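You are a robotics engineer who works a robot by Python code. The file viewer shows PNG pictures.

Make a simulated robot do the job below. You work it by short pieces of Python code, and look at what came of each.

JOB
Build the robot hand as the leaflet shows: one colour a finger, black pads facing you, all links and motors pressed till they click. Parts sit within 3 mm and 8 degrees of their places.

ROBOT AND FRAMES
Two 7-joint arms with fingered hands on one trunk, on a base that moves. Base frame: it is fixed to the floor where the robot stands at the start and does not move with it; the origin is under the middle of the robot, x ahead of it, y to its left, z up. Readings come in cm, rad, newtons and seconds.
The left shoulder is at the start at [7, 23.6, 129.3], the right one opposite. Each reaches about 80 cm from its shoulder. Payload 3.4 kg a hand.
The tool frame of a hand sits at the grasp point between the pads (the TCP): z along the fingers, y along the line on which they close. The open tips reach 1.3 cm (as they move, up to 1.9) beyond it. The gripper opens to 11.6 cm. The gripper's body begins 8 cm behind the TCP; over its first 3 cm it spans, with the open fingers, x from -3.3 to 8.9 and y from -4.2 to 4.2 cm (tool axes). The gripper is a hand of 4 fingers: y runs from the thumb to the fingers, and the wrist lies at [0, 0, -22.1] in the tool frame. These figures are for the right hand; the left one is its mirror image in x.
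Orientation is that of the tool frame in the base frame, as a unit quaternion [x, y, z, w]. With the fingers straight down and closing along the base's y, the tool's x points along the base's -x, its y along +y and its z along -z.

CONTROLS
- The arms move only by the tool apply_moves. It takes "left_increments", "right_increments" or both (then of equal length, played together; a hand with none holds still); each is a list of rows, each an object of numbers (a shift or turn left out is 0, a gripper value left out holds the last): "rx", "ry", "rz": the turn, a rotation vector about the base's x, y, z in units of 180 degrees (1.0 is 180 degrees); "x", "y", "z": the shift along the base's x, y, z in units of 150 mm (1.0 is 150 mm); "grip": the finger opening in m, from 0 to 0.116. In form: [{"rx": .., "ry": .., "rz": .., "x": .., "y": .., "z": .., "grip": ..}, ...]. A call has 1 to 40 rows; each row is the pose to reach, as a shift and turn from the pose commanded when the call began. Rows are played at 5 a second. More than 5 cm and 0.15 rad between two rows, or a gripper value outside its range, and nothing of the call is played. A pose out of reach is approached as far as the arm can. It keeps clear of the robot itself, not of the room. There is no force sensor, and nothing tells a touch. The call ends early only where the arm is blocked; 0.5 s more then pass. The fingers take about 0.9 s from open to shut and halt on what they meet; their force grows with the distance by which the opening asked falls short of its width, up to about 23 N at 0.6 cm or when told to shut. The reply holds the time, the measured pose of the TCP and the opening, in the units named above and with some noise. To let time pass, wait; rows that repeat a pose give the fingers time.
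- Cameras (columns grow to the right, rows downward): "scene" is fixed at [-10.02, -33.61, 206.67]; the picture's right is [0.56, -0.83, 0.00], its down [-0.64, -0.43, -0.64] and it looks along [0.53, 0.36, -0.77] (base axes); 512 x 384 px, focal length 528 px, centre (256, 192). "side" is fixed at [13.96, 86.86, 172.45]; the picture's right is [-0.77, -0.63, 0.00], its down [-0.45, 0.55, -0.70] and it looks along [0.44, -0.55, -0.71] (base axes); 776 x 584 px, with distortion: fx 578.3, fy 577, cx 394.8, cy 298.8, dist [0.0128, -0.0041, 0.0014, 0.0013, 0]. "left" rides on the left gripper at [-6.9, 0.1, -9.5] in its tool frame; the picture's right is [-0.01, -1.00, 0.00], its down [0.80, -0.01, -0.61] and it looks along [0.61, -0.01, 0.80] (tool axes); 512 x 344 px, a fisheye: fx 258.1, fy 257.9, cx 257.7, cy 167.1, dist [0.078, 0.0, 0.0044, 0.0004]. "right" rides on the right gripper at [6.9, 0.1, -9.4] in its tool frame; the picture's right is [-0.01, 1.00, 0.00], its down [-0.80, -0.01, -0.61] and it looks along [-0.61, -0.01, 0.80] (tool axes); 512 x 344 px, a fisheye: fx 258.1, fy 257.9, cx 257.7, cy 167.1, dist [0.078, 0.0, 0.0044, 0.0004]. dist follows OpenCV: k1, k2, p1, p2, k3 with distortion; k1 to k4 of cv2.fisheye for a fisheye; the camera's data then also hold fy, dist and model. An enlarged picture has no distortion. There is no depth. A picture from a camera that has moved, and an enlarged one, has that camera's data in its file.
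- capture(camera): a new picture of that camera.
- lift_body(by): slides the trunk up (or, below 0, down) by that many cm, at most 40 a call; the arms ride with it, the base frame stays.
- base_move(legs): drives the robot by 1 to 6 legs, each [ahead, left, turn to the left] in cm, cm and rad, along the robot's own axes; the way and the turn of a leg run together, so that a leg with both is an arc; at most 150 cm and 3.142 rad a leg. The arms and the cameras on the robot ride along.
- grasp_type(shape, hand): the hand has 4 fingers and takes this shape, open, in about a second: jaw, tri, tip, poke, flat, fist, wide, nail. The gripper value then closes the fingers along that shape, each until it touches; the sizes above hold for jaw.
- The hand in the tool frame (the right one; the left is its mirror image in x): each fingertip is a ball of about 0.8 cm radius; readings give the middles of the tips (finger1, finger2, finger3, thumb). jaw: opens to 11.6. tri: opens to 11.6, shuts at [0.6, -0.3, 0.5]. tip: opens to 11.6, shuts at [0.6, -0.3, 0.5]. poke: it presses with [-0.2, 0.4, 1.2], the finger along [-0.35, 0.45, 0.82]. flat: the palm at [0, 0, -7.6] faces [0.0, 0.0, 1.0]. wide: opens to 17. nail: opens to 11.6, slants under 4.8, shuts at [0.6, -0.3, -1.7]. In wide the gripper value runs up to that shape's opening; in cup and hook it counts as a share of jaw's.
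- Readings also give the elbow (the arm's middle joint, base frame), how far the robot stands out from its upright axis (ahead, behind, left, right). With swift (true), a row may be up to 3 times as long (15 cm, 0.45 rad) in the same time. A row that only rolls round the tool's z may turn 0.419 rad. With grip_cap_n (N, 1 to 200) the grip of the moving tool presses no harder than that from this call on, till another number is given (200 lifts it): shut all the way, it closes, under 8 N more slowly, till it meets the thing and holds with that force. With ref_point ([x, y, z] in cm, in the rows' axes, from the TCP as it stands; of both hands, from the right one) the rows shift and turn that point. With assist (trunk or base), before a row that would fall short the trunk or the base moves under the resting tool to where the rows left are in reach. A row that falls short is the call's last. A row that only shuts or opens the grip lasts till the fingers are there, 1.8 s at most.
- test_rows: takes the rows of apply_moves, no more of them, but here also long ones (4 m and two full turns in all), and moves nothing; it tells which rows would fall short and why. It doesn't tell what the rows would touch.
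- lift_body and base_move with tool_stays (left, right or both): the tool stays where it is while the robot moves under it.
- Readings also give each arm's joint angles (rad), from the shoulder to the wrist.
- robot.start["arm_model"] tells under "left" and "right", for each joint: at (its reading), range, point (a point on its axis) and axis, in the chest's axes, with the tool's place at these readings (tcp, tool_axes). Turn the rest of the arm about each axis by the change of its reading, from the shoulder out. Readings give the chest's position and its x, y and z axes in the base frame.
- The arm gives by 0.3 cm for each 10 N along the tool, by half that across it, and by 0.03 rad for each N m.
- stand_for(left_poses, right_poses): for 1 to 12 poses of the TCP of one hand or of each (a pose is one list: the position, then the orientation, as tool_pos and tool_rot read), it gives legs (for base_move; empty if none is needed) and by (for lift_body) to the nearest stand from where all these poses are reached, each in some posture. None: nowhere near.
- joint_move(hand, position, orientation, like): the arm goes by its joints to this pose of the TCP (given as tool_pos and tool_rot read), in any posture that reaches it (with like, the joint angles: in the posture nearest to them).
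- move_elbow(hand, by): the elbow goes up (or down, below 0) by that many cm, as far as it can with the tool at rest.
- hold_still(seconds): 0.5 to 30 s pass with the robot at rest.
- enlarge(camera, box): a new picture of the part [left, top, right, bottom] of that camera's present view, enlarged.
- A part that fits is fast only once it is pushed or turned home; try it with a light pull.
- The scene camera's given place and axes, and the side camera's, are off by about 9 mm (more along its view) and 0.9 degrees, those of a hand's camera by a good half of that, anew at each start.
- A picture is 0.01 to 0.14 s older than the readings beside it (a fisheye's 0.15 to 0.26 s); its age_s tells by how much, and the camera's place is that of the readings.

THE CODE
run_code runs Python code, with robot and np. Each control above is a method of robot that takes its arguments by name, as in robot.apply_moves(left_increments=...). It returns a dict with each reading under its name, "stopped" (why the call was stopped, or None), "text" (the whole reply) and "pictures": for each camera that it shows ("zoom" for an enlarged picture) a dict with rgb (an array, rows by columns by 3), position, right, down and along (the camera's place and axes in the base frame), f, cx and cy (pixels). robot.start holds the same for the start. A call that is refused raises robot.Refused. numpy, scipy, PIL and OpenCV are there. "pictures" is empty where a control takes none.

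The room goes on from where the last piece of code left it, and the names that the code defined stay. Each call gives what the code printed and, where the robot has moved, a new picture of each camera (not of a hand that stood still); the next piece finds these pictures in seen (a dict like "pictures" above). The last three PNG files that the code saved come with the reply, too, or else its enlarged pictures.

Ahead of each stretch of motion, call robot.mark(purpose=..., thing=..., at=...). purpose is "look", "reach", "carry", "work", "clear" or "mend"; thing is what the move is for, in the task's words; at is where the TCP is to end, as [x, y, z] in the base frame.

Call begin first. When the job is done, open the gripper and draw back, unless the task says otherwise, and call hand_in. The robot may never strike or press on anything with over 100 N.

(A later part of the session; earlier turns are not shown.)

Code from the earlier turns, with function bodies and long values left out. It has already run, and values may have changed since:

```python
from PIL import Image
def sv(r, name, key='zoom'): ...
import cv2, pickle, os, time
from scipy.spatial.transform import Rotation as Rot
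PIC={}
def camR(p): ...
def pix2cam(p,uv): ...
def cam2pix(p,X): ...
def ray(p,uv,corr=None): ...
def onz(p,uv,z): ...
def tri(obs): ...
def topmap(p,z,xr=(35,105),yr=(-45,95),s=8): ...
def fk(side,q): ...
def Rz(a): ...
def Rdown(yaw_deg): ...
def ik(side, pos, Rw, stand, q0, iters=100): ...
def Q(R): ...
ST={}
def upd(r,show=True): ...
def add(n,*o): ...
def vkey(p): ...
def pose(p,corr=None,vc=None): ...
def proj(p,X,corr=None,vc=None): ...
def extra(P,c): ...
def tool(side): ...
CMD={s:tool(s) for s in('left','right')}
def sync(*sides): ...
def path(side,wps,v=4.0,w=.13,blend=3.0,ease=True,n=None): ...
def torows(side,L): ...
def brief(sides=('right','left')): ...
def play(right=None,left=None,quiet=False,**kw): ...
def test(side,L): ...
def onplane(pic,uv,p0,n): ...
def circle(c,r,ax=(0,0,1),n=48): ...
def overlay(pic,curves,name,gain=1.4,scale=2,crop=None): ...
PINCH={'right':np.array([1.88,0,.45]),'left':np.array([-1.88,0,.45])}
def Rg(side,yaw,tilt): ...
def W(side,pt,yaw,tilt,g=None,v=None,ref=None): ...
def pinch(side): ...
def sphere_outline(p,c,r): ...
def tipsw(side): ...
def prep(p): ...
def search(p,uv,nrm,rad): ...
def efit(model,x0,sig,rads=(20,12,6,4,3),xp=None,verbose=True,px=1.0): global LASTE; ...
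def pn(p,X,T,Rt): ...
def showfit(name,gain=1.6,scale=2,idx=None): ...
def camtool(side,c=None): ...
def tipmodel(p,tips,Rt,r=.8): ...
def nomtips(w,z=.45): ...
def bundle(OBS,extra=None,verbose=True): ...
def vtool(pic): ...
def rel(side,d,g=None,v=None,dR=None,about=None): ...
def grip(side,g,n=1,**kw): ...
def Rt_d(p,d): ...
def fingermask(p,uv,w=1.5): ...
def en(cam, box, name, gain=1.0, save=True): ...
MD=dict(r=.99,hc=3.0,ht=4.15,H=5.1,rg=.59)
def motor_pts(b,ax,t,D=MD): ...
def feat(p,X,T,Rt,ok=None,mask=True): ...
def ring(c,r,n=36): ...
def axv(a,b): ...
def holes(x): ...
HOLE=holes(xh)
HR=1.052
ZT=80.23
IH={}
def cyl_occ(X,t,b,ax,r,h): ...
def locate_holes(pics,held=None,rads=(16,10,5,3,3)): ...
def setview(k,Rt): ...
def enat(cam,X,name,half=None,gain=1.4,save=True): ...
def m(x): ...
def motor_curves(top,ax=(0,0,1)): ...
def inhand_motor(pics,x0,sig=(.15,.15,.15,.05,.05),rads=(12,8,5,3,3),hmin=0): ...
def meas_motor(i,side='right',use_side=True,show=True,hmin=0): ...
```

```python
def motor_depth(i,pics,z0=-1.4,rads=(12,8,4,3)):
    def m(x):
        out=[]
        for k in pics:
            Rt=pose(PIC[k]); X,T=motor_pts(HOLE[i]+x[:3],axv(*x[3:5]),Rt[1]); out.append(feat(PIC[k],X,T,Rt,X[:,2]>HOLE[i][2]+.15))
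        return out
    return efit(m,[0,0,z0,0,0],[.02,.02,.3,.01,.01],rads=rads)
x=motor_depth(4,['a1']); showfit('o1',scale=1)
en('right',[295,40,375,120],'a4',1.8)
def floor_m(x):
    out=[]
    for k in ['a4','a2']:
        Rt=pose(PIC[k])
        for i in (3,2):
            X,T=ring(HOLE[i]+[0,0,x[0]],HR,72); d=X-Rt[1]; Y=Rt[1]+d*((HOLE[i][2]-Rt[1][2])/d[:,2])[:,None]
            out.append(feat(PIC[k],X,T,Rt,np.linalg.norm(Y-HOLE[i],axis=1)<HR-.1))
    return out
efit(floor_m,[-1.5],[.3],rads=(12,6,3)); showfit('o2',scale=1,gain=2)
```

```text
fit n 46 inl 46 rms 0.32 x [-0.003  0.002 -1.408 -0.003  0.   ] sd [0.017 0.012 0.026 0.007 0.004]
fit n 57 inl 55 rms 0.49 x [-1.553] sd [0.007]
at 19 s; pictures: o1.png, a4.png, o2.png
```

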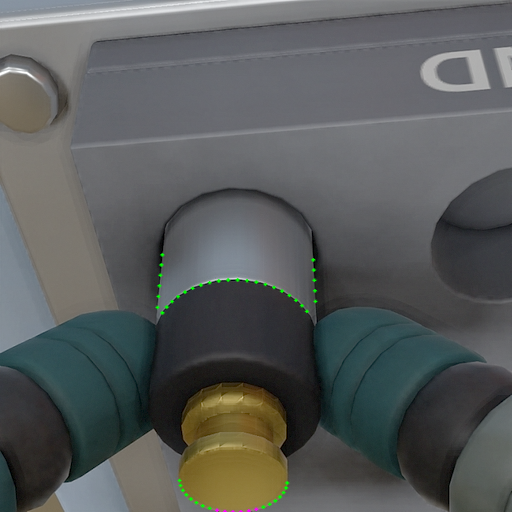

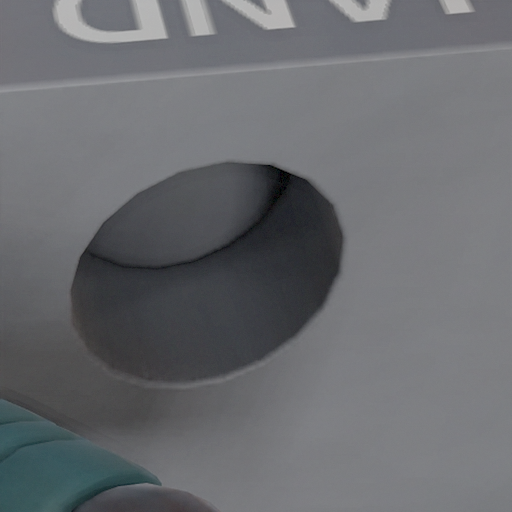

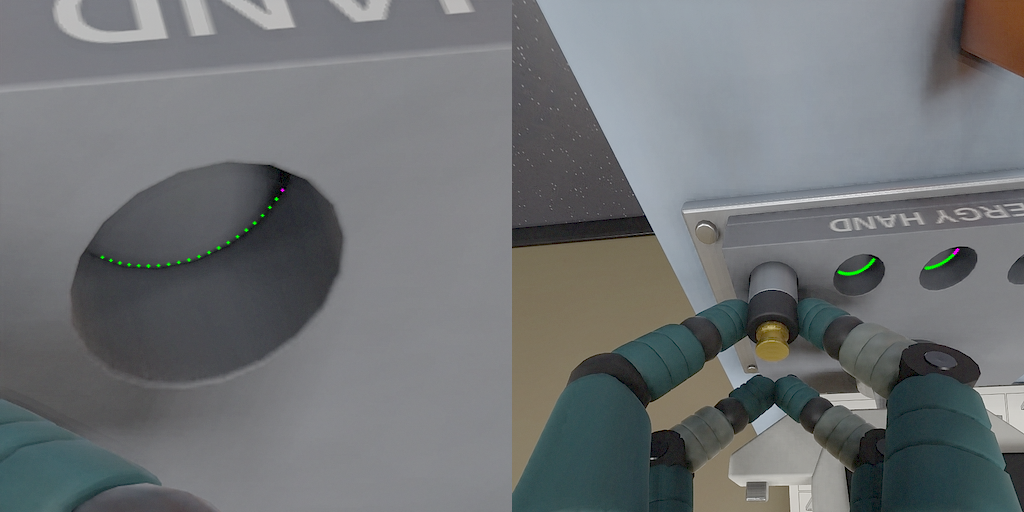

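```python
r=grip('right',0.0,1,quiet=True); print(ST['right_width'],ST['right_fingertips'])
r=play(right=path('right',[rel('right',[0,0,-.45])],n=2,ease=False))
def depth_check(i,side='right',z0=-1.4):
    en(side,[185,40,325,180],'a1',save=False); en(side,[60,0,440,170],'a2',save=False)
    p,R=vtool('a1'); held=(R.T@(HOLE[i]+[0,0,z0]-p),R.T@[0,0,1.])
    locate_holes(['a1','a2'],held); x=motor_depth(i,['a1'],z0); showfit('o1',scale=1)
    p,R=vtool('a1'); print('depth',x[2],'pinch above bottom',(p+R@PINCH[side]-HOLE[i]-x[:3]),'vis-cmd',p-CMD[side][0]); return x
x=depth_check(4)
```

```text
>> ["right joints allow a turn about the tool's z of: [4.538, -3.142]"]
1.43 [[1.83, 1.5, 0.39], [-1.87, 0.47, 0.15], [-1.89, -0.52, 0.1], [1.88, -1.41, 0.38]]
>> ["right joints allow a turn about the tool's z of: [4.538, -3.142]"]
right pos [ 59.45 -28.35  86.01] err [ 0.03 -0.08  0.75] roterr deg [ 0.02 -0.   -0.02] w 1.43 
   tips [[1.87, 1.51, 0.25], [-1.87, 0.47, 0.15], [-1.89, -0.52, 0.1], [1.88, -1.41, 0.38]] 
   q [1.065, 1.044, -1.758, 1.986, 0.667, -1.021, -0.216] elbow [35.37, -48.29, 121.06]
t 20.1 base [18.51, -0.92, -0.093] chest [18.67, -0.8, 129.42] stopped None
fit n 130 inl 130 rms 0.28 x [ 0.     0.    -0.    -0.019 -0.111 -0.093] sd [0.001 0.001 0.001 0.029 0.02  0.034]
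fit n 52 inl 52 rms 0.4 x [-0.004 -0.001 -1.405 -0.003  0.   ] sd [0.017 0.012 0.021 0.007 0.004]
depth -1.4054866234777241 pinch above bottom [ 0.146 -0.066  3.231] vis-cmd [-0.03  -0.192  0.734]
at 20 s; pictures: scene, side, o1.png
```

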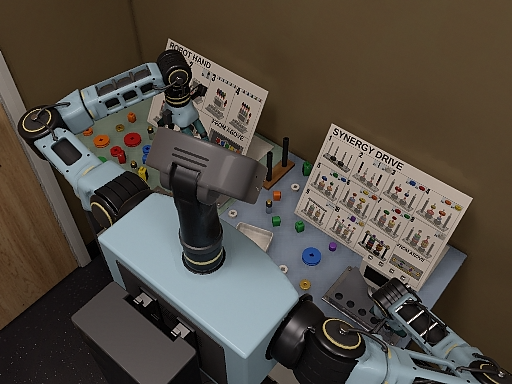

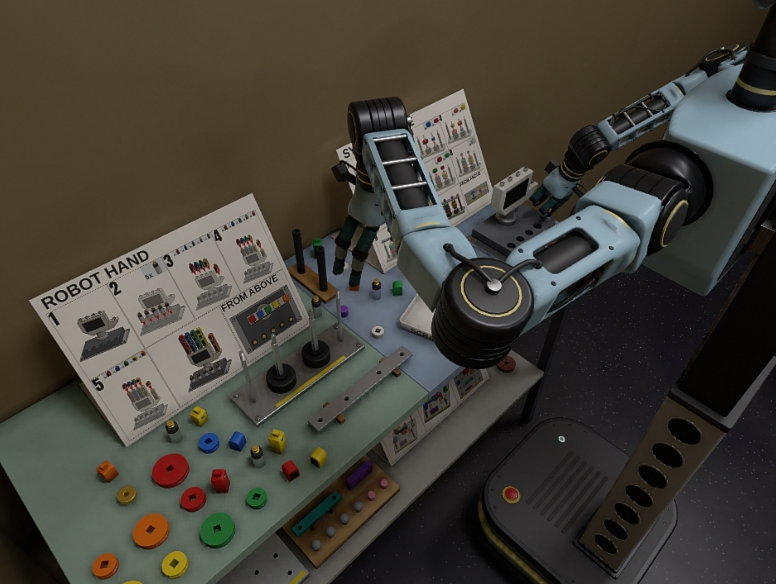

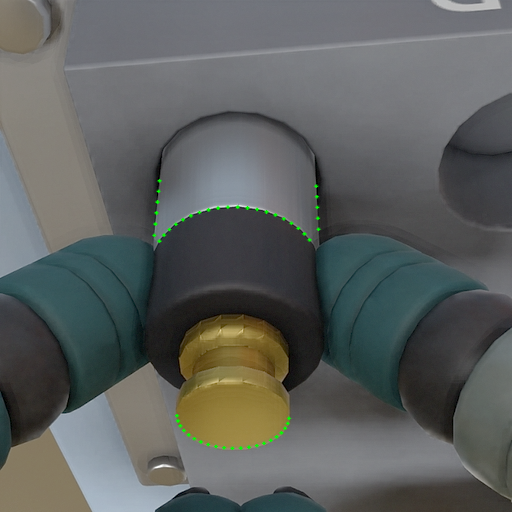

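```python
r=play(right=path('right',[rel('right',[0,0,1.05])],n=3,ease=False))
x=depth_check(4)
```

```text
>> ["right joints allow a turn about the tool's z of: [4.538, -3.142]"]
right pos [ 59.41 -28.47  86.29] err [-0.01 -0.2  -0.02] roterr deg [ 0.15 -0.02 -0.11] w 1.44 
   tips [[1.88, 1.44, 0.35], [-1.87, 0.47, 0.15], [-1.89, -0.52, 0.1], [1.88, -1.41, 0.38]] 
   q [1.103, 1.051, -1.794, 2.005, 0.668, -1.021, -0.197] elbow [35.49, -48.33, 121.67]
t 21.2 base [18.51, -0.91, -0.093] chest [18.86, -0.84, 129.14] stopped None
fit n 132 inl 132 rms 0.27 x [-0.     0.    -0.    -0.011 -0.146 -0.116] sd [0.001 0.001 0.001 0.029 0.02  0.035]
fit n 55 inl 55 rms 0.44 x [-0.006  0.001 -1.412 -0.005  0.   ] sd [0.017 0.011 0.023 0.007 0.004]
depth -1.412218549340504 pinch above bottom [ 0.122 -0.097  3.391] vis-cmd [-0.058 -0.225 -0.159]
at 21 s; pictures: scene, side, o1.png
```

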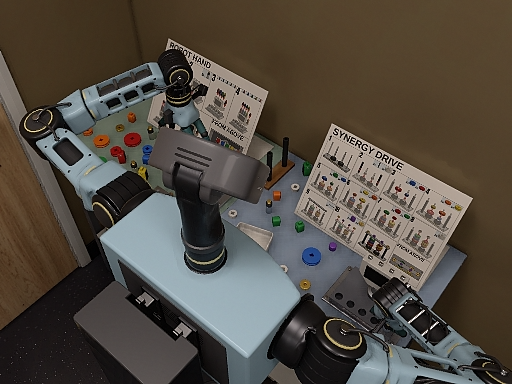

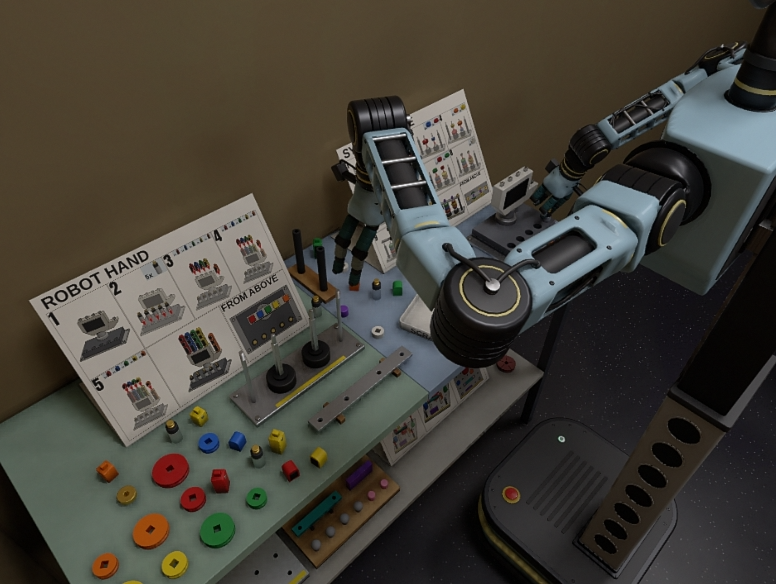

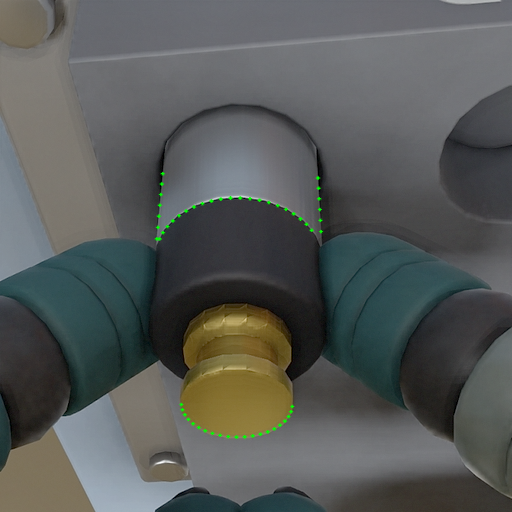

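```python
r=play(right=path('right',[rel('right',[0,0,.2])],n=1,ease=False))
x=depth_check(4)
```

```text
>> ["right joints allow a turn about the tool's z of: [4.538, -3.142]"]
right pos [ 59.41 -28.45  86.67] err [-0.01 -0.18  0.16] roterr deg [ 0.17 -0.02 -0.22] w 1.44 
   tips [[1.88, 1.44, 0.35], [-1.87, 0.47, 0.15], [-1.89, -0.52, 0.1], [1.77, -1.39, 0.29]] 
   q [1.11, 1.056, -1.789, 2.012, 0.681, -1.028, -0.204] elbow [35.3, -48.74, 121.91]
t 21.9 base [18.51, -0.91, -0.093] chest [18.78, -0.74, 129.18] stopped None
fit n 135 inl 135 rms 0.23 x [ 0.     0.    -0.    -0.04  -0.064  0.015] sd [0.001 0.001 0.001 0.03  0.021 0.036]
fit n 25 inl 22 rms 0.98 x [-0.009 -0.01  -1.447 -0.004 -0.001] sd [0.019 0.014 0.046 0.009 0.005]
depth -1.4466264830630167 pinch above bottom [ 0.105 -0.078  3.942] vis-cmd [-0.076 -0.218  0.156]
at 22 s; pictures: scene, right, side, o1.png
```

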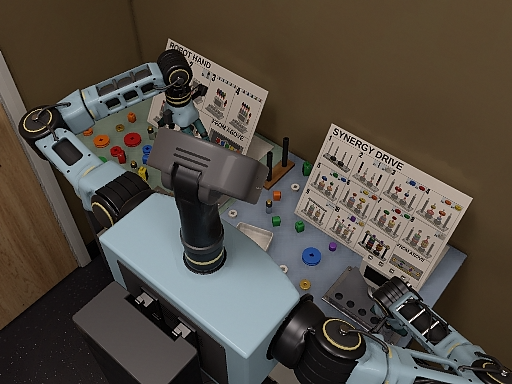

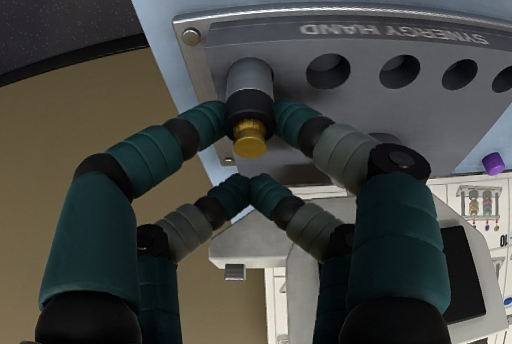

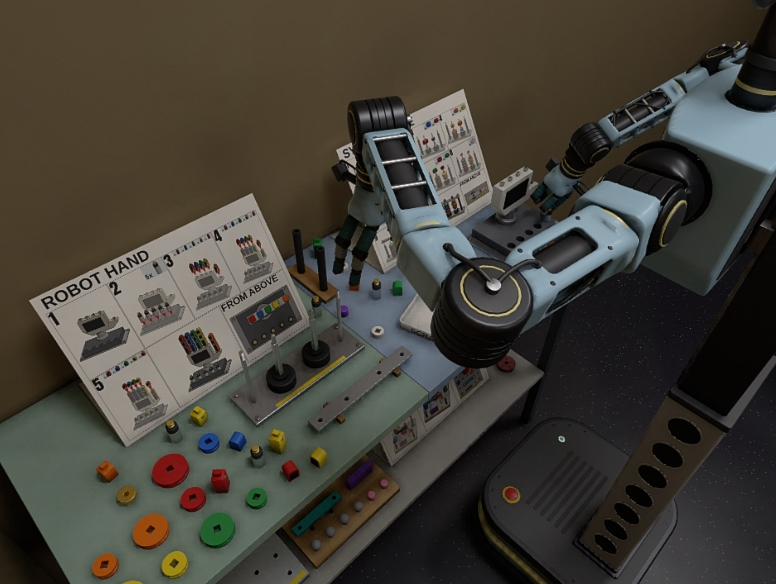

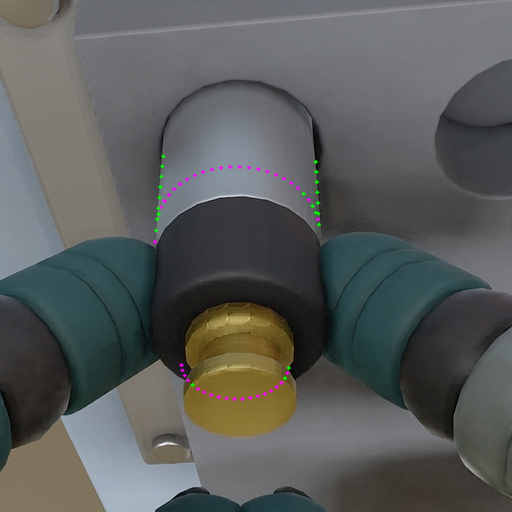

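```python
x=motor_depth(4,['a1'],-.9); p,R=vtool('a1'); IH['right']=(R.T@(HOLE[4]+x[:3]-p),R.T@axv(*x[3:5]))
robot.mark(purpose='mend',thing='motor 1',at=[59.4,-28.4,86.2])
r=play(right=path('right',[rel('right',[0,0,-x[2]+.1])],n=3,ease=False))
e=meas_motor(4)
```

```text
fit n 60 inl 58 rms 0.77 x [-0.022 -0.021 -0.89  -0.01   0.012] sd [0.017 0.012 0.023 0.007 0.004]
>> ["right joints allow a turn about the tool's z of: [4.538, -3.142]"]
right pos [ 59.36 -28.47  87.71] err [-0.06 -0.2   0.21] roterr deg [ 0.17 -0.02 -0.22] w 1.44 
   tips [[1.88, 1.44, 0.35], [-1.87, 0.47, 0.15], [-1.89, -0.52, 0.1], [1.77, -1.39, 0.29]] 
   q [1.122, 1.072, -1.78, 2.04, 0.695, -1.045, -0.211] elbow [35.06, -49.01, 121.72]
t 23.1 base [18.51, -0.92, -0.093] chest [18.79, -0.74, 129.18] stopped None
fit n 95 inl 93 rms 0.44 x [ 0.02   0.004 -0.027  0.005 -0.005] sd [0.016 0.006 0.032 0.003 0.005]
fit n 144 inl 144 rms 0.23 x [ 0.     0.    -0.     0.058 -0.019 -0.068] sd [0.001 0.001 0.001 0.03  0.022 0.038]
bottom-hole [-0.055 -0.04   0.   ] axis [-0.014  0.016  1.   ] grip pt [1.986 0.085 0.163] vis-reading [-0.043 -0.03  -0.173] vis-cmd [-0.1   -0.23   0.038]
at 23 s; pictures: scene, right, side, o1.png
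```

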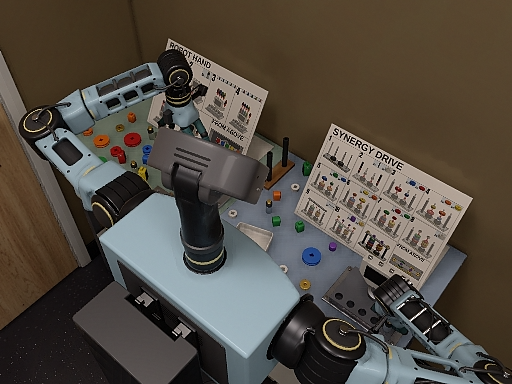

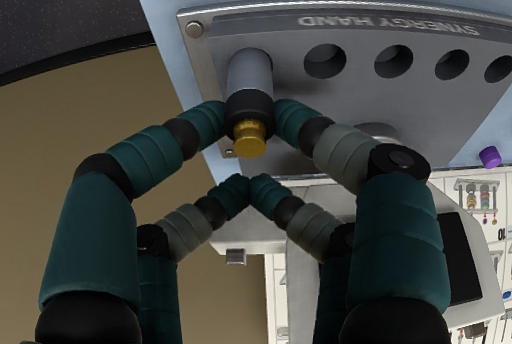

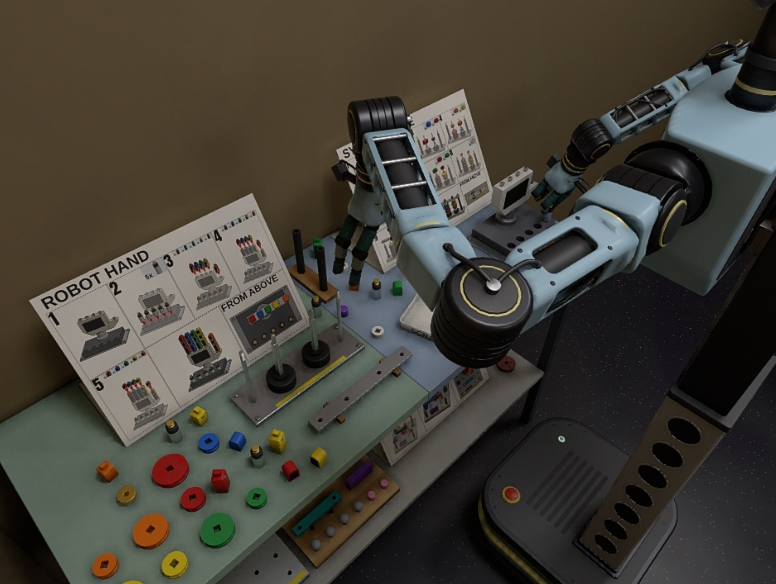

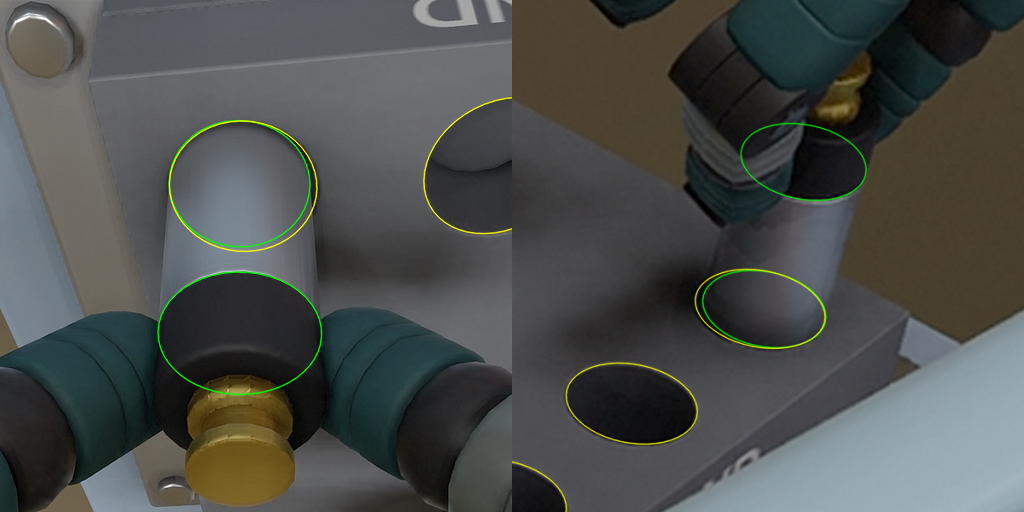

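```python
r=play(right=path('right',[rel('right',[.05,.04,-.25]),rel('right',[.06,.04,-2.25])],v=.45,ease=False))
x=depth_check(4)
```

```text
>> ["right joints allow a turn about the tool's z of: [4.538, -3.142]"]
right pos [ 59.46 -28.38  85.92] err [-0.02 -0.15  0.67] roterr deg [ 0.06  0.22 -0.13] w 1.49 
   tips [[1.95, 1.57, 0.25], [-1.87, 0.47, 0.15], [-1.89, -0.52, 0.1], [1.82, -1.43, 0.43]] 
   q [1.091, 1.037, -1.784, 1.984, 0.674, -1.016, -0.206] elbow [35.55, -48.36, 121.34]
t 24.8 base [18.51, -0.92, -0.093] chest [18.65, -0.72, 129.31] stopped None
fit n 130 inl 130 rms 0.22 x [-0.     0.    -0.     0.002 -0.131 -0.028] sd [0.001 0.001 0.001 0.029 0.02  0.034]
fit n 52 inl 52 rms 0.4 x [ 0.002  0.009 -1.4    0.002  0.012] sd [0.017 0.011 0.021 0.007 0.003]
depth -1.3995592206320382 pinch above bottom [ 0.195 -0.051  3.184] vis-cmd [-0.035 -0.212  0.706]
at 25 s; pictures: scene, right, side, o1.png
```

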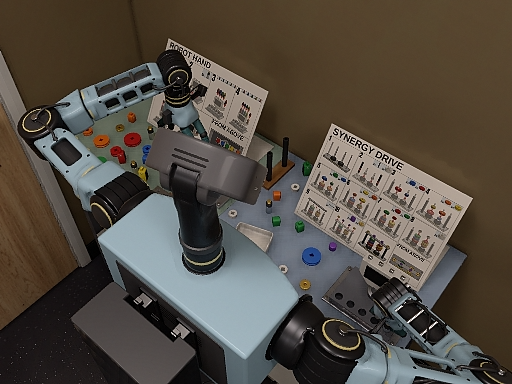

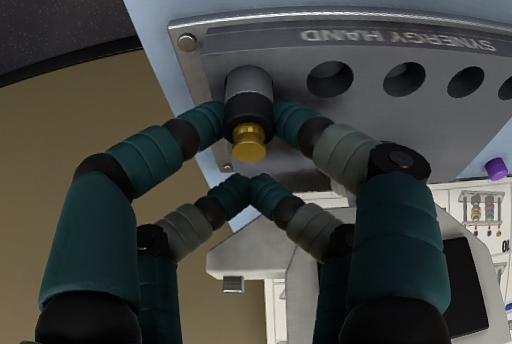

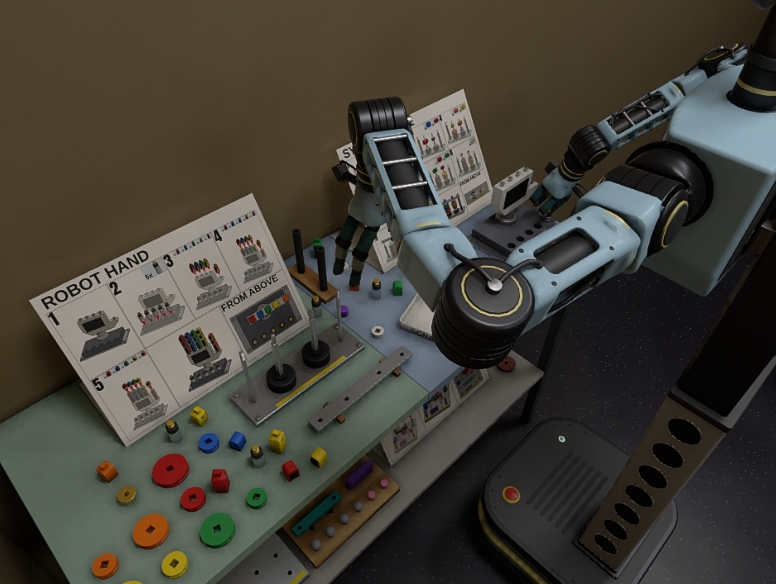

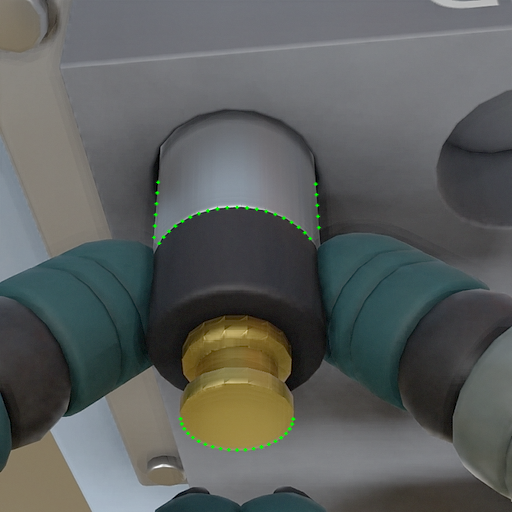

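```python
robot.mark(purpose='work',thing='motor 1',at=[59.4,-28.4,86.2])
r=play(right=path('right',[rel('right',[0,0,.95])],n=3,ease=False))
x=depth_check(4)
```

```text
>> ["right joints allow a turn about the tool's z of: [4.538, -3.142]"]
right pos [ 59.56 -28.37  86.07] err [ 0.08 -0.14 -0.13] roterr deg [ 0.06  0.22 -0.13] w 1.43 
   tips [[1.87, 1.47, 0.36], [-1.87, 0.47, 0.15], [-1.89, -0.52, 0.1], [1.82, -1.43, 0.43]] 
   q [1.094, 1.044, -1.782, 1.998, 0.674, -1.025, -0.204] elbow [35.6, -48.44, 121.26]
t 25.7 base [18.51, -0.92, -0.093] chest [18.95, -0.87, 129.06] stopped None
fit n 131 inl 131 rms 0.25 x [ 0.     0.    -0.    -0.073 -0.072 -0.079] sd [0.001 0.001 0.001 0.029 0.02  0.034]
fit n 54 inl 54 rms 0.42 x [ 0.002  0.006 -1.392  0.002  0.009] sd [0.017 0.011 0.022 0.007 0.003]
depth -1.391697440531561 pinch above bottom [ 0.198 -0.048  3.294] vis-cmd [-0.033 -0.211 -0.127]
at 26 s; pictures: scene, side, o1.png
```

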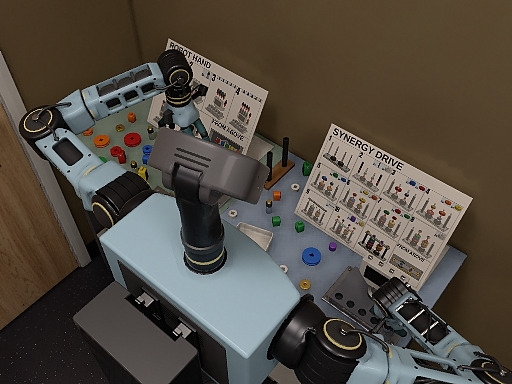

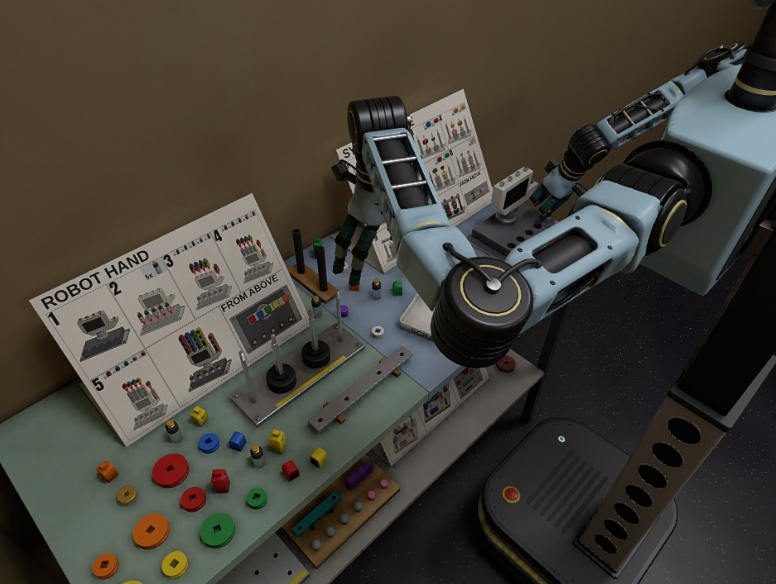

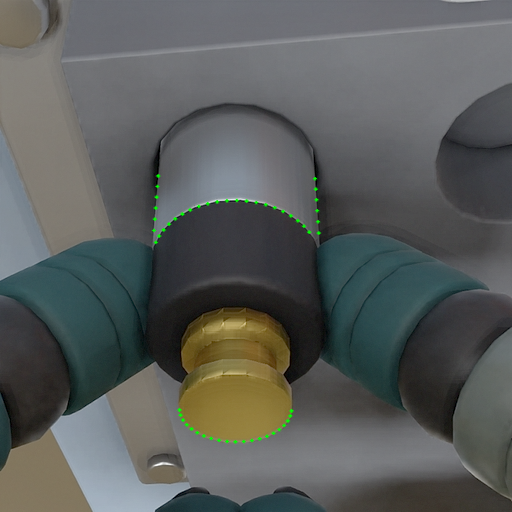

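```python
HD=1.40; FILLED=[4]
from scipy.spatial import ConvexHull
class Cvx:
    def __init__(s,V,r,step=.16,use=True):
        V=np.array(V,float); h=ConvexHull(V); s.r=r; s.eq=np.unique(np.round(h.equations,6),axis=0); X=[];T=[];N1=[];N2=[]
        for i,sx in enumerate(h.simplices):
            for k,j in enumerate(h.neighbors[i]):
                if j>i and h.equations[i,:3]@h.equations[j,:3]<.9999:
                    a,b=V[[v for m_,v in enumerate(sx) if m_!=k]]; Ln=np.linalg.norm(b-a); n=max(1,int(round(Ln/step)))
                    for f in (np.arange(n)+.5)/n: X.append(a+(b-a)*f);T.append((b-a)/Ln);N1.append(h.equations[i,:3]);N2.append(h.equations[j,:3])
        s.X,s.T,s.N1,s.N2=map(np.array,(X,T,N1,N2))
    def sil(s,t):
        v=t-s.X; ok=((s.N1*v).sum(1)-s.r)*((s.N2*v).sum(1)-s.r)<0
        n=np.cross(s.T,v); n/=np.linalg.norm(n,axis=1)[:,None]+1e-9; n*=np.where((n*(s.N1+s.N2)).sum(1)<0,-1,1)[:,None]
        return s.X+s.r*n,s.T,ok
    def occ(s,X,t,m=0.):
        d=t-X; a=X@s.eq[:,:3].T+s.eq[:,3]-s.r*.7-m; b=d@s.eq[:,:3].T
        with np.errstate(divide='ignore',invalid='ignore'): u=-a/b
        lo=np.where(b<0,u,-np.inf).max(1); hi=np.where(b>0,u,np.inf).min(1)
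        return np.maximum(lo,0)<np.minimum(hi,1)
def boxv(x0,x1,y0,y1,z0,z1,r): return [[x,y,z] for x in(x0+r,x1-r) for y in(y0+r,y1-r) for z in(z0+r,z1-r)]
# link frame: -x is the pad side, y along the row, z up, origin at bottom centre
LD=dict(D=2.0,Wd=2.0,Hp=4.4,Hm=2.9,Ht=2.3,tw=1.2,td=.7,th=.7,pad=.15,r=.14,rt=.85)
def linkshape(kind,D=None):
    D=D or LD; a=D['D']/2; b=D['Wd']/2; H=D['H'+kind[0]]; r=D['r']
    if kind=='tip':
        rt=D['rt']; pr=[(s*(b-.05),.05) for s in(1,-1)]+[(s*(b-rt+(rt-.05)*np.cos(t)),H-rt+(rt-.05)*np.sin(t)) for s in(1,-1) for t in np.linspace(0,np.pi/2,6)]
        return [Cvx([[x,y,z] for x in(-a+.05,a-.05) for y,z in pr],.05),Cvx(boxv(-a-D['pad'],-a+.1,-.78,.78,.3,H-.6,.05),.05)]
    return [Cvx(boxv(-a,a,-b,b,0,H,r),r),Cvx(boxv(-D['td']/2,D['td']/2,-D['tw']/2,D['tw']/2,H-.1,H+D['th'],.1),.1),Cvx(boxv(-a-D['pad'],-a+.1,-.78,.78,.45,H-.55,.05),.05)]
SH={k:linkshape(k) for k in('prox','mid','tip')}
def shape_pts(sh,pos,R,t,others=(),usepad=True):
    tl=R.T@(t-pos); XX=[];TT=[];OK=[]
    for i,c in enumerate(sh):
        X,T,ok=c.sil(tl)
        for j,o in enumerate(sh):
            if j!=i: ok=ok&~o.occ(X,tl)
        XX.append(X);TT.append(T);OK.append(ok)
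    X=np.vstack(XX)@R.T+pos; ok=np.concatenate(OK)
    for osh,op,oR in others:
        for o in osh: ok=ok&~o.occ((X-op)@oR,oR.T@(t-op),.1)
    return X,np.vstack(TT)@R.T,ok
def Rzd(a): return Rz(np.radians(a))
# yaw = direction of the link's +x (its back); the pad faces yaw+180
pics={'Bprox':['r0','r5','r8','r12'],'Rmid':['r1','r6','r10','r18'],'Bmid':['r1','r6','r10','r18'],'Oprox':['r0','r9']}
init={'Bprox':[50.79,-8.76,-93],'Rmid':[52.15,-1.13,100],'Bmid':[53.52,4.55,160],'Oprox':[51.52,-20.56,18]}
keys=['D','Wd','Hp','Hm','th']
def stretch(kind,x):
    sh=SH[kind]; out=[]
    import copy
    for i,c in enumerate(sh):
        c2=copy.copy(c); H0=LD['H'+kind[0]]; H=x[2] if kind=='prox' else x[3]; X=c.X.copy()
        if i==0: X*= [(x[0]/2-c.r)/(LD['D']/2-c.r),(x[1]/2-c.r)/(LD['Wd']/2-c.r),1]; X[:,2]=c.r+(X[:,2]-c.r)*(H-2*c.r)/(H0-2*c.r)
        if i==1: X[:,2]=H+(X[:,2]-H0)*(x[4]-.1)/(LD['th']-.1); X[:,0]*=(x[5]/2-.1)/(LD['td']/2-.1); X[:,1]*=(x[6]/2-.1)/(LD['tw']/2-.1)
        if i==2: X[:,0]-=(x[0]-LD['D'])/2+x[7]-LD['pad']; X[:,1]*=x[8]/.78; X[:,2]=x[9]+(X[:,2]-.45)*(H-x[10]-x[9])/(H0-1.0)
        c2.X=X; out.append(c2)
    return out
def m(x):
    out=[]
    for i,(n,pl) in enumerate(pics.items()):
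        sh=stretch(n[1:],x); y=x[11+3*i:14+3*i]
        for k in pl:
            Rt=pose(PIC[k]); X,T,ok=shape_pts(sh,np.array([y[0],y[1],ZT]),Rzd(y[2]),Rt[1]); out.append(feat(PIC[k],X,T,Rt,ok))
    return out
xl=efit(m,np.r_[2,2,4.4,2.9,.7,.7,1.2,.15,.78,.45,.55,np.concatenate(list(init.values()))],[.1]*11+[.1,.1,5]*4,rads=(12,8,5,3,3),px=1.2)
showfit('o1',scale=1,idx=[3,6,7,8]);print(xl[:11],xl[11:].reshape(-1,3))
```

```text
fit n 1854 inl 1824 rms 0.77 x [  2.077   2.062   4.422   2.764   0.887   0.692   1.085   0.204   0.713   0.45    0.518  50.806  -8.78  -92.934  52.2    -1.13  106.02   53.544
   4.551 158.886  51.488 -20.487  11.886] sd [0.005 0.008 0.023 0.016 0.022 0.009 0.016 0.005 0.007 0.031 0.026 0.004 0.003 0.295 0.006 0.006 0.403 0.006 0.008 0.355 0.008 0.015 0.524]
[2.077 2.062 4.422 2.764 0.887 0.692 1.085 0.204 0.713 0.45  0.518] [[ 50.806  -8.78  -92.934]
 [ 52.2    -1.13  106.02 ]
 [ 53.544   4.551 158.886]
 [ 51.488 -20.487  11.886]]
at 26 s; pictures: none, as the robot has not moved
```

View /workdir/runs/start0/o1.png

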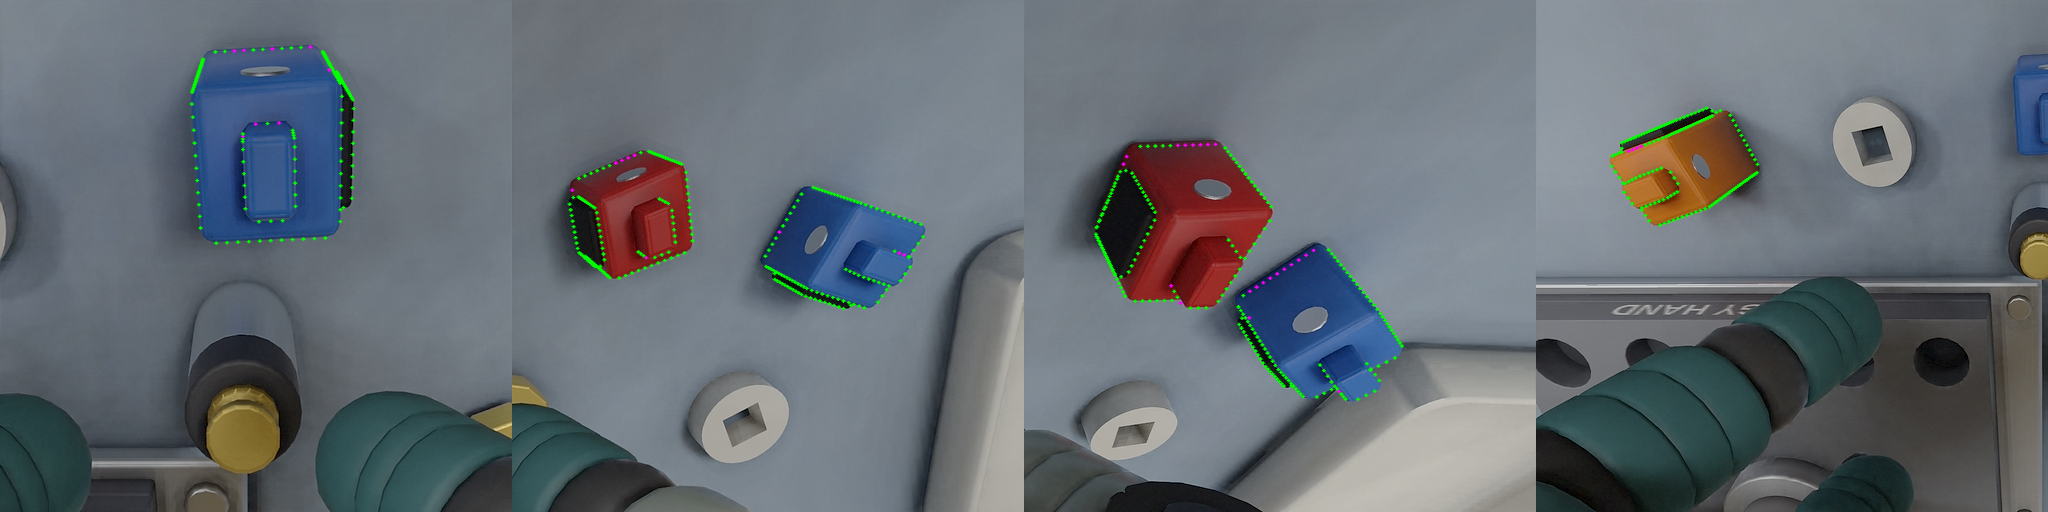

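```python
LD.update(D=2.08,Wd=2.07,Hp=4.38,Hm=2.8,th=.82,td=.69,tw=1.12,pad=.2)
def linkshape(kind,D=None):
    D=D or LD; a=D['D']/2; b=D['Wd']/2; H=D['H'+kind[0]]; r=D['r']
    if kind=='tip':
        rt=D['rt']; pr=[(s*(b-.05),.05) for s in(1,-1)]+[(s*(b-rt+(rt-.05)*np.cos(t)),H-rt+(rt-.05)*np.sin(t)) for s in(1,-1) for t in np.linspace(0,np.pi/2,6)]
        return [Cvx([[x,y,z] for x in(-a+.05,a-.05) for y,z in pr],.05),Cvx(boxv(-a-D['pad'],-a+.1,-.72,.72,.3,H-.6,.05),.05)]
    return [Cvx(boxv(-a,a,-b,b,0,H,r),r),Cvx(boxv(-D['td']/2,D['td']/2,-D['tw']/2,D['tw']/2,H-.1,H+D['th'],.1),.1),Cvx(boxv(-a-D['pad'],-a+.1,-.72,.72,.45,H-.5,.05),.05)]
SH={k:linkshape(k) for k in('prox','mid','tip')}
LINK={n:np.array(v) for n,v in zip(init,xl[11:].reshape(-1,3))}
en('side',[60,425,189,522],'s8',1.4,save=False)
print(tri([('s8',(272,232)),('c2',(180,37))]))
for n,o in {'Otip':[('s1',(331,325)),('c1',(232,187))],'Gtip':[('s1',(587,352)),('r7',(270,95))],'Btip':[('s2',(518,250)),('c2',(250,236))],'Rtip':[('s3',(453,303)),('l3',(376,352))],'Ytip':[('s3',(620,228)),('l3',(440,372))]}.items(): print(n,tri(o))
def fit_link(n,pl,x0,sig=(.2,.2,12),rads=(10,6,4,3),verbose=True):
    def m(x):
        out=[]
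        for k in pl:
            Rt=pose(PIC[k]); X,T,ok=shape_pts(SH[n[1:]],np.array([x[0],x[1],ZT]),Rzd(x[2]),Rt[1]); out.append(feat(PIC[k],X,T,Rt,ok))
        return out
    return efit(m,x0,sig,rads=rads,verbose=verbose)
def crops(size=130):
    E,M,_=LASTE; out=[]
    for (e,n,w),(p,uv,_,ok) in zip(E,M):
        c=np.median(uv,0); sc=2*size/max(60,1.3*np.ptp(uv,axis=0).max())
        A=np.array([[sc,0,size-sc*c[0]],[0,sc,size-sc*c[1]]]); im=cv2.warpAffine((255*(p['rgb']/255.)**(1/1.5)).astype(np.uint8),A,(2*size,2*size),flags=cv2.INTER_CUBIC)
        for a,b,ww,o,nn in zip(uv,e,w,ok,n):
            if o: cv2.circle(im,tuple(np.round((A[:,:2]@a+A[:,2])*16).astype(int)),14,(255,255,255) if ww>.2 and abs((a-b)@nn)<2 else (255,0,255),-1,cv2.LINE_AA,4)
        out.append(im)
    return out
def sheet(ims,name,cols=6):
    ims=ims+[np.zeros_like(ims[0])]*(-len(ims)%cols)
    Image.fromarray(np.vstack([np.hstack(ims[i:i+cols]) for i in range(0,len(ims),cols)])).save(name+'.png')
ims=[]
for n,pl,x0 in [('Gmid',['s1','c1','r7'],[73.51,7.03,-135]),('Gprox',['s1','c1','r7'],[93.77,16.74,-55]),('Ymid',['s2','c2'],[77.66,63.58,95]),('Yprox',['s3','c2','l3'],[62.5,58.13,120]),('Rprox',['s3','s2','l3'],[64.15,69.2,150]),('Omid',['s8','c2'],[79.3,80,-150])]:
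    if n=='Omid': x0[:2]=tri([('s8',(272,232)),('c2',(180,37))])[0][:2]
    LINK[n]=fit_link(n,pl,x0); ims+=crops()
sheet(ims,'o1')
```

```text
(array([80.155, 79.769, 84.232]), [0.0, 0.0])
Otip (array([79.688, 18.986, 82.642]), [0.14, 0.14])
Gtip (array([71.371, 13.734, 82.383]), [0.36, 0.36])
Btip (array([68.391, 62.266, 82.848]), [0.09, 0.09])
Rtip (array([57.398, 59.788, 82.326]), [0.08, 0.08])
Ytip (array([55.484, 55.243, 82.551]), [0.06, 0.06])
fit n 284 inl 265 rms 0.62 x [  73.522    7.064 -123.079] sd [0.011 0.009 0.991]
fit n 340 inl 306 rms 0.63 x [ 93.733  16.784 -45.625] sd [0.012 0.009 0.639]
fit n 209 inl 198 rms 0.82 x [77.587 63.593 99.259] sd [0.015 0.007 1.047]
fit n 375 inl 352 rms 0.76 x [ 62.402  58.234 111.895] sd [0.009 0.009 0.753]
fit n 305 inl 281 rms 0.78 x [ 64.118  69.258 133.065] sd [0.009 0.006 0.65 ]
fit n 127 inl 97 rms 0.86 x [  80.298   79.95  -153.757] sd [0.021 0.013 1.843]
at 26 s; pictures: o1.png
```

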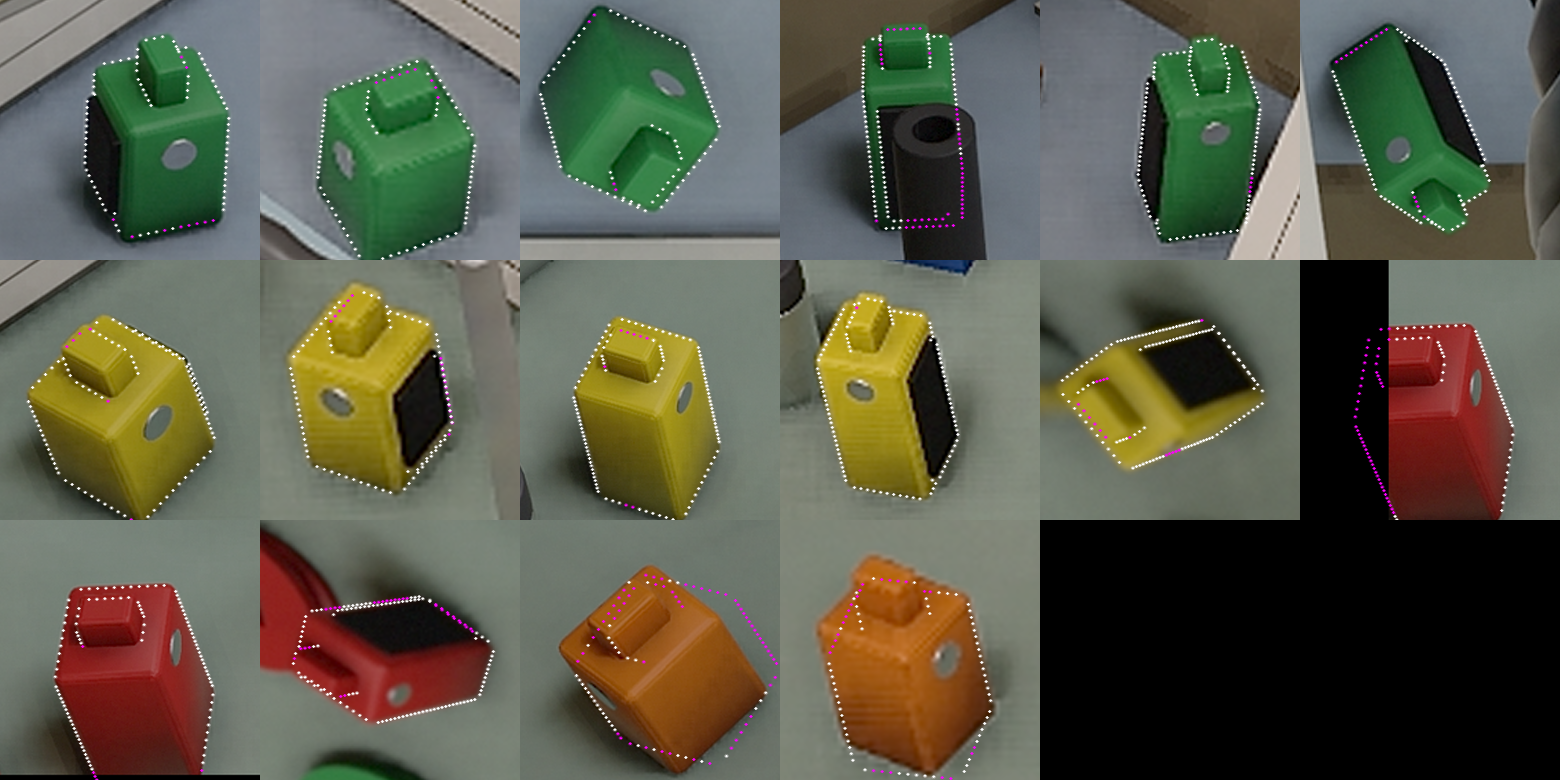

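```python
ims=[]
LINK['Omid']=fit_link('Omid',['s8','c2'],[79.95,79.75,175],sig=(.3,.3,15),rads=(14,8,4,3)); ims+=crops()
LD.update(Ht=2.45); SH['tip']=linkshape('tip')
for n,pl,x0 in [('Otip',['s1','c1','r2'],[79.69,18.99,130]),('Gtip',['s1','r7','r2'],[71.37,13.73,125]),('Btip',['s2','c2','l3'],[68.39,62.27,100]),('Rtip',['s3','l3'],[57.4,59.79,-5]),('Ytip',['s3','l3'],[55.48,55.24,-80])]:
    LINK[n]=fit_link(n,pl,x0,rads=(12,8,4,3)); ims+=crops()
sheet(ims,'o1')
```

```text
fit n 154 inl 124 rms 0.9 x [ 80.305  80.002 170.478] sd [0.021 0.01  0.781]
fit n 247 inl 226 rms 0.86 x [ 79.866  19.146 124.927] sd [0.014 0.012 0.757]
fit n 252 inl 207 rms 0.91 x [ 71.484  13.983 133.415] sd [0.012 0.01  0.674]
fit n 227 inl 164 rms 0.75 x [ 68.448  62.449 110.236] sd [0.012 0.012 0.968]
fit n 172 inl 136 rms 0.81 x [ 57.229  60.167 -11.799] sd [0.013 0.01  0.684]
fit n 159 inl 127 rms 0.96 x [ 55.363  55.318 -81.997] sd [0.016 0.012 1.153]
at 26 s; pictures: o1.png
```

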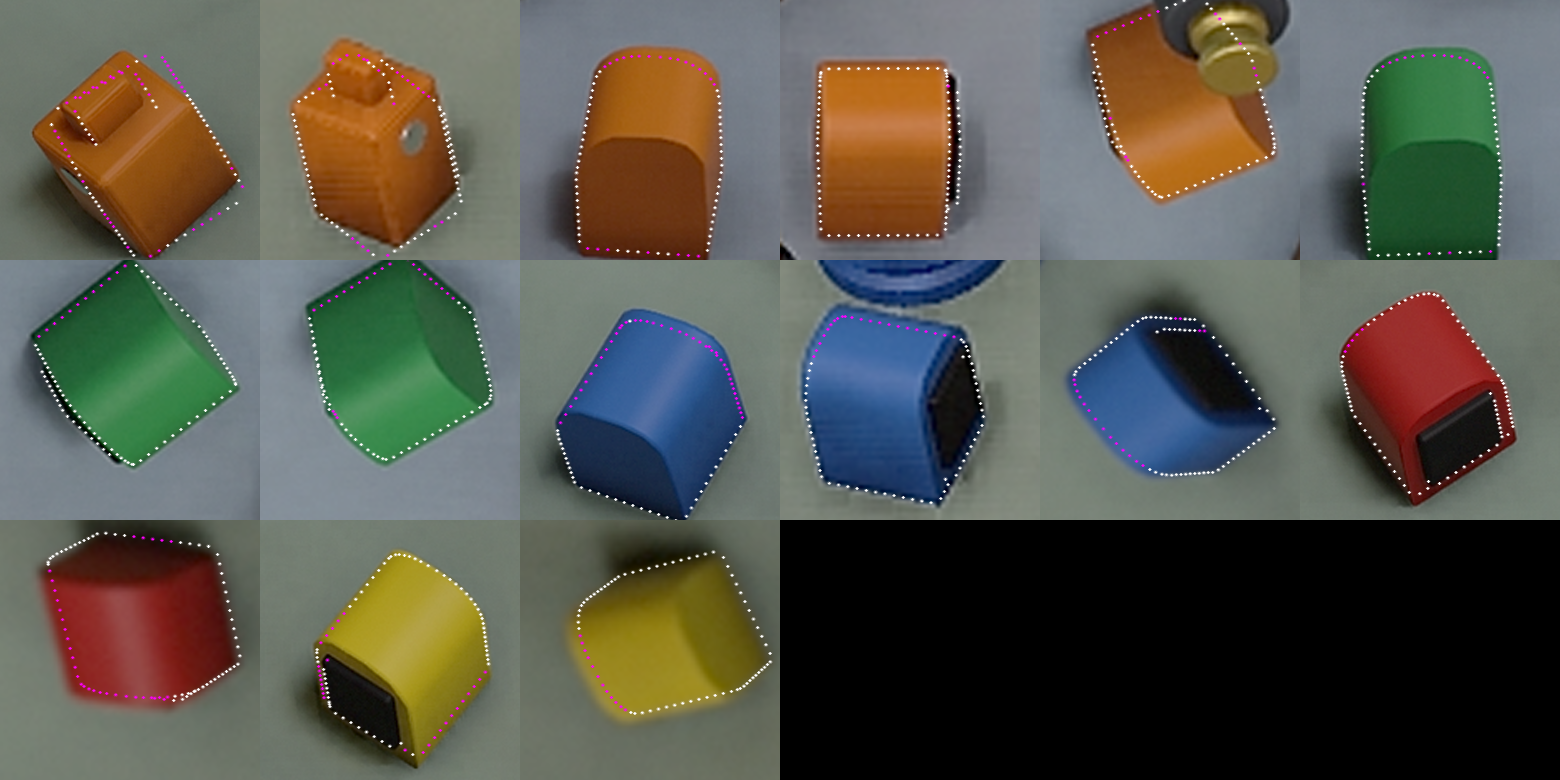

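```python
ims=[]
LINK['Omid']=fit_link('Omid',['s8','c2'],[80.75,80.05,175],sig=(.3,.3,15),rads=(10,8,4,3)); ims+=crops()
LD.update(Ht=2.75,rt=.85); SH['tip']=linkshape('tip')
for n,pl in [('Otip',['s1','c1','r2']),('Gtip',['s1','r7','r2']),('Btip',['s2','c2','l3']),('Rtip',['s3','l3']),('Ytip',['s3','l3'])]:
    LINK[n]=fit_link(n,pl,LINK[n],rads=(8,6,4,3)); ims+=crops()
sheet(ims,'o1')
```

```text
fit n 177 inl 166 rms 0.86 x [ 80.453  80.126 185.755] sd [0.016 0.007 0.611]
fit n 280 inl 242 rms 0.67 x [ 79.818  19.151 125.468] sd [0.012 0.011 0.721]
fit n 275 inl 223 rms 0.87 x [ 71.45   13.985 133.214] sd [0.012 0.009 0.674]
fit n 259 inl 253 rms 0.71 x [ 68.428  62.407 110.314] sd [0.009 0.01  0.792]
fit n 183 inl 179 rms 0.64 x [ 57.127  60.232 -12.062] sd [0.012 0.009 0.612]
fit n 175 inl 162 rms 0.78 x [ 55.279  55.381 -83.567] sd [0.011 0.012 0.981]
at 26 s; pictures: o1.png
```

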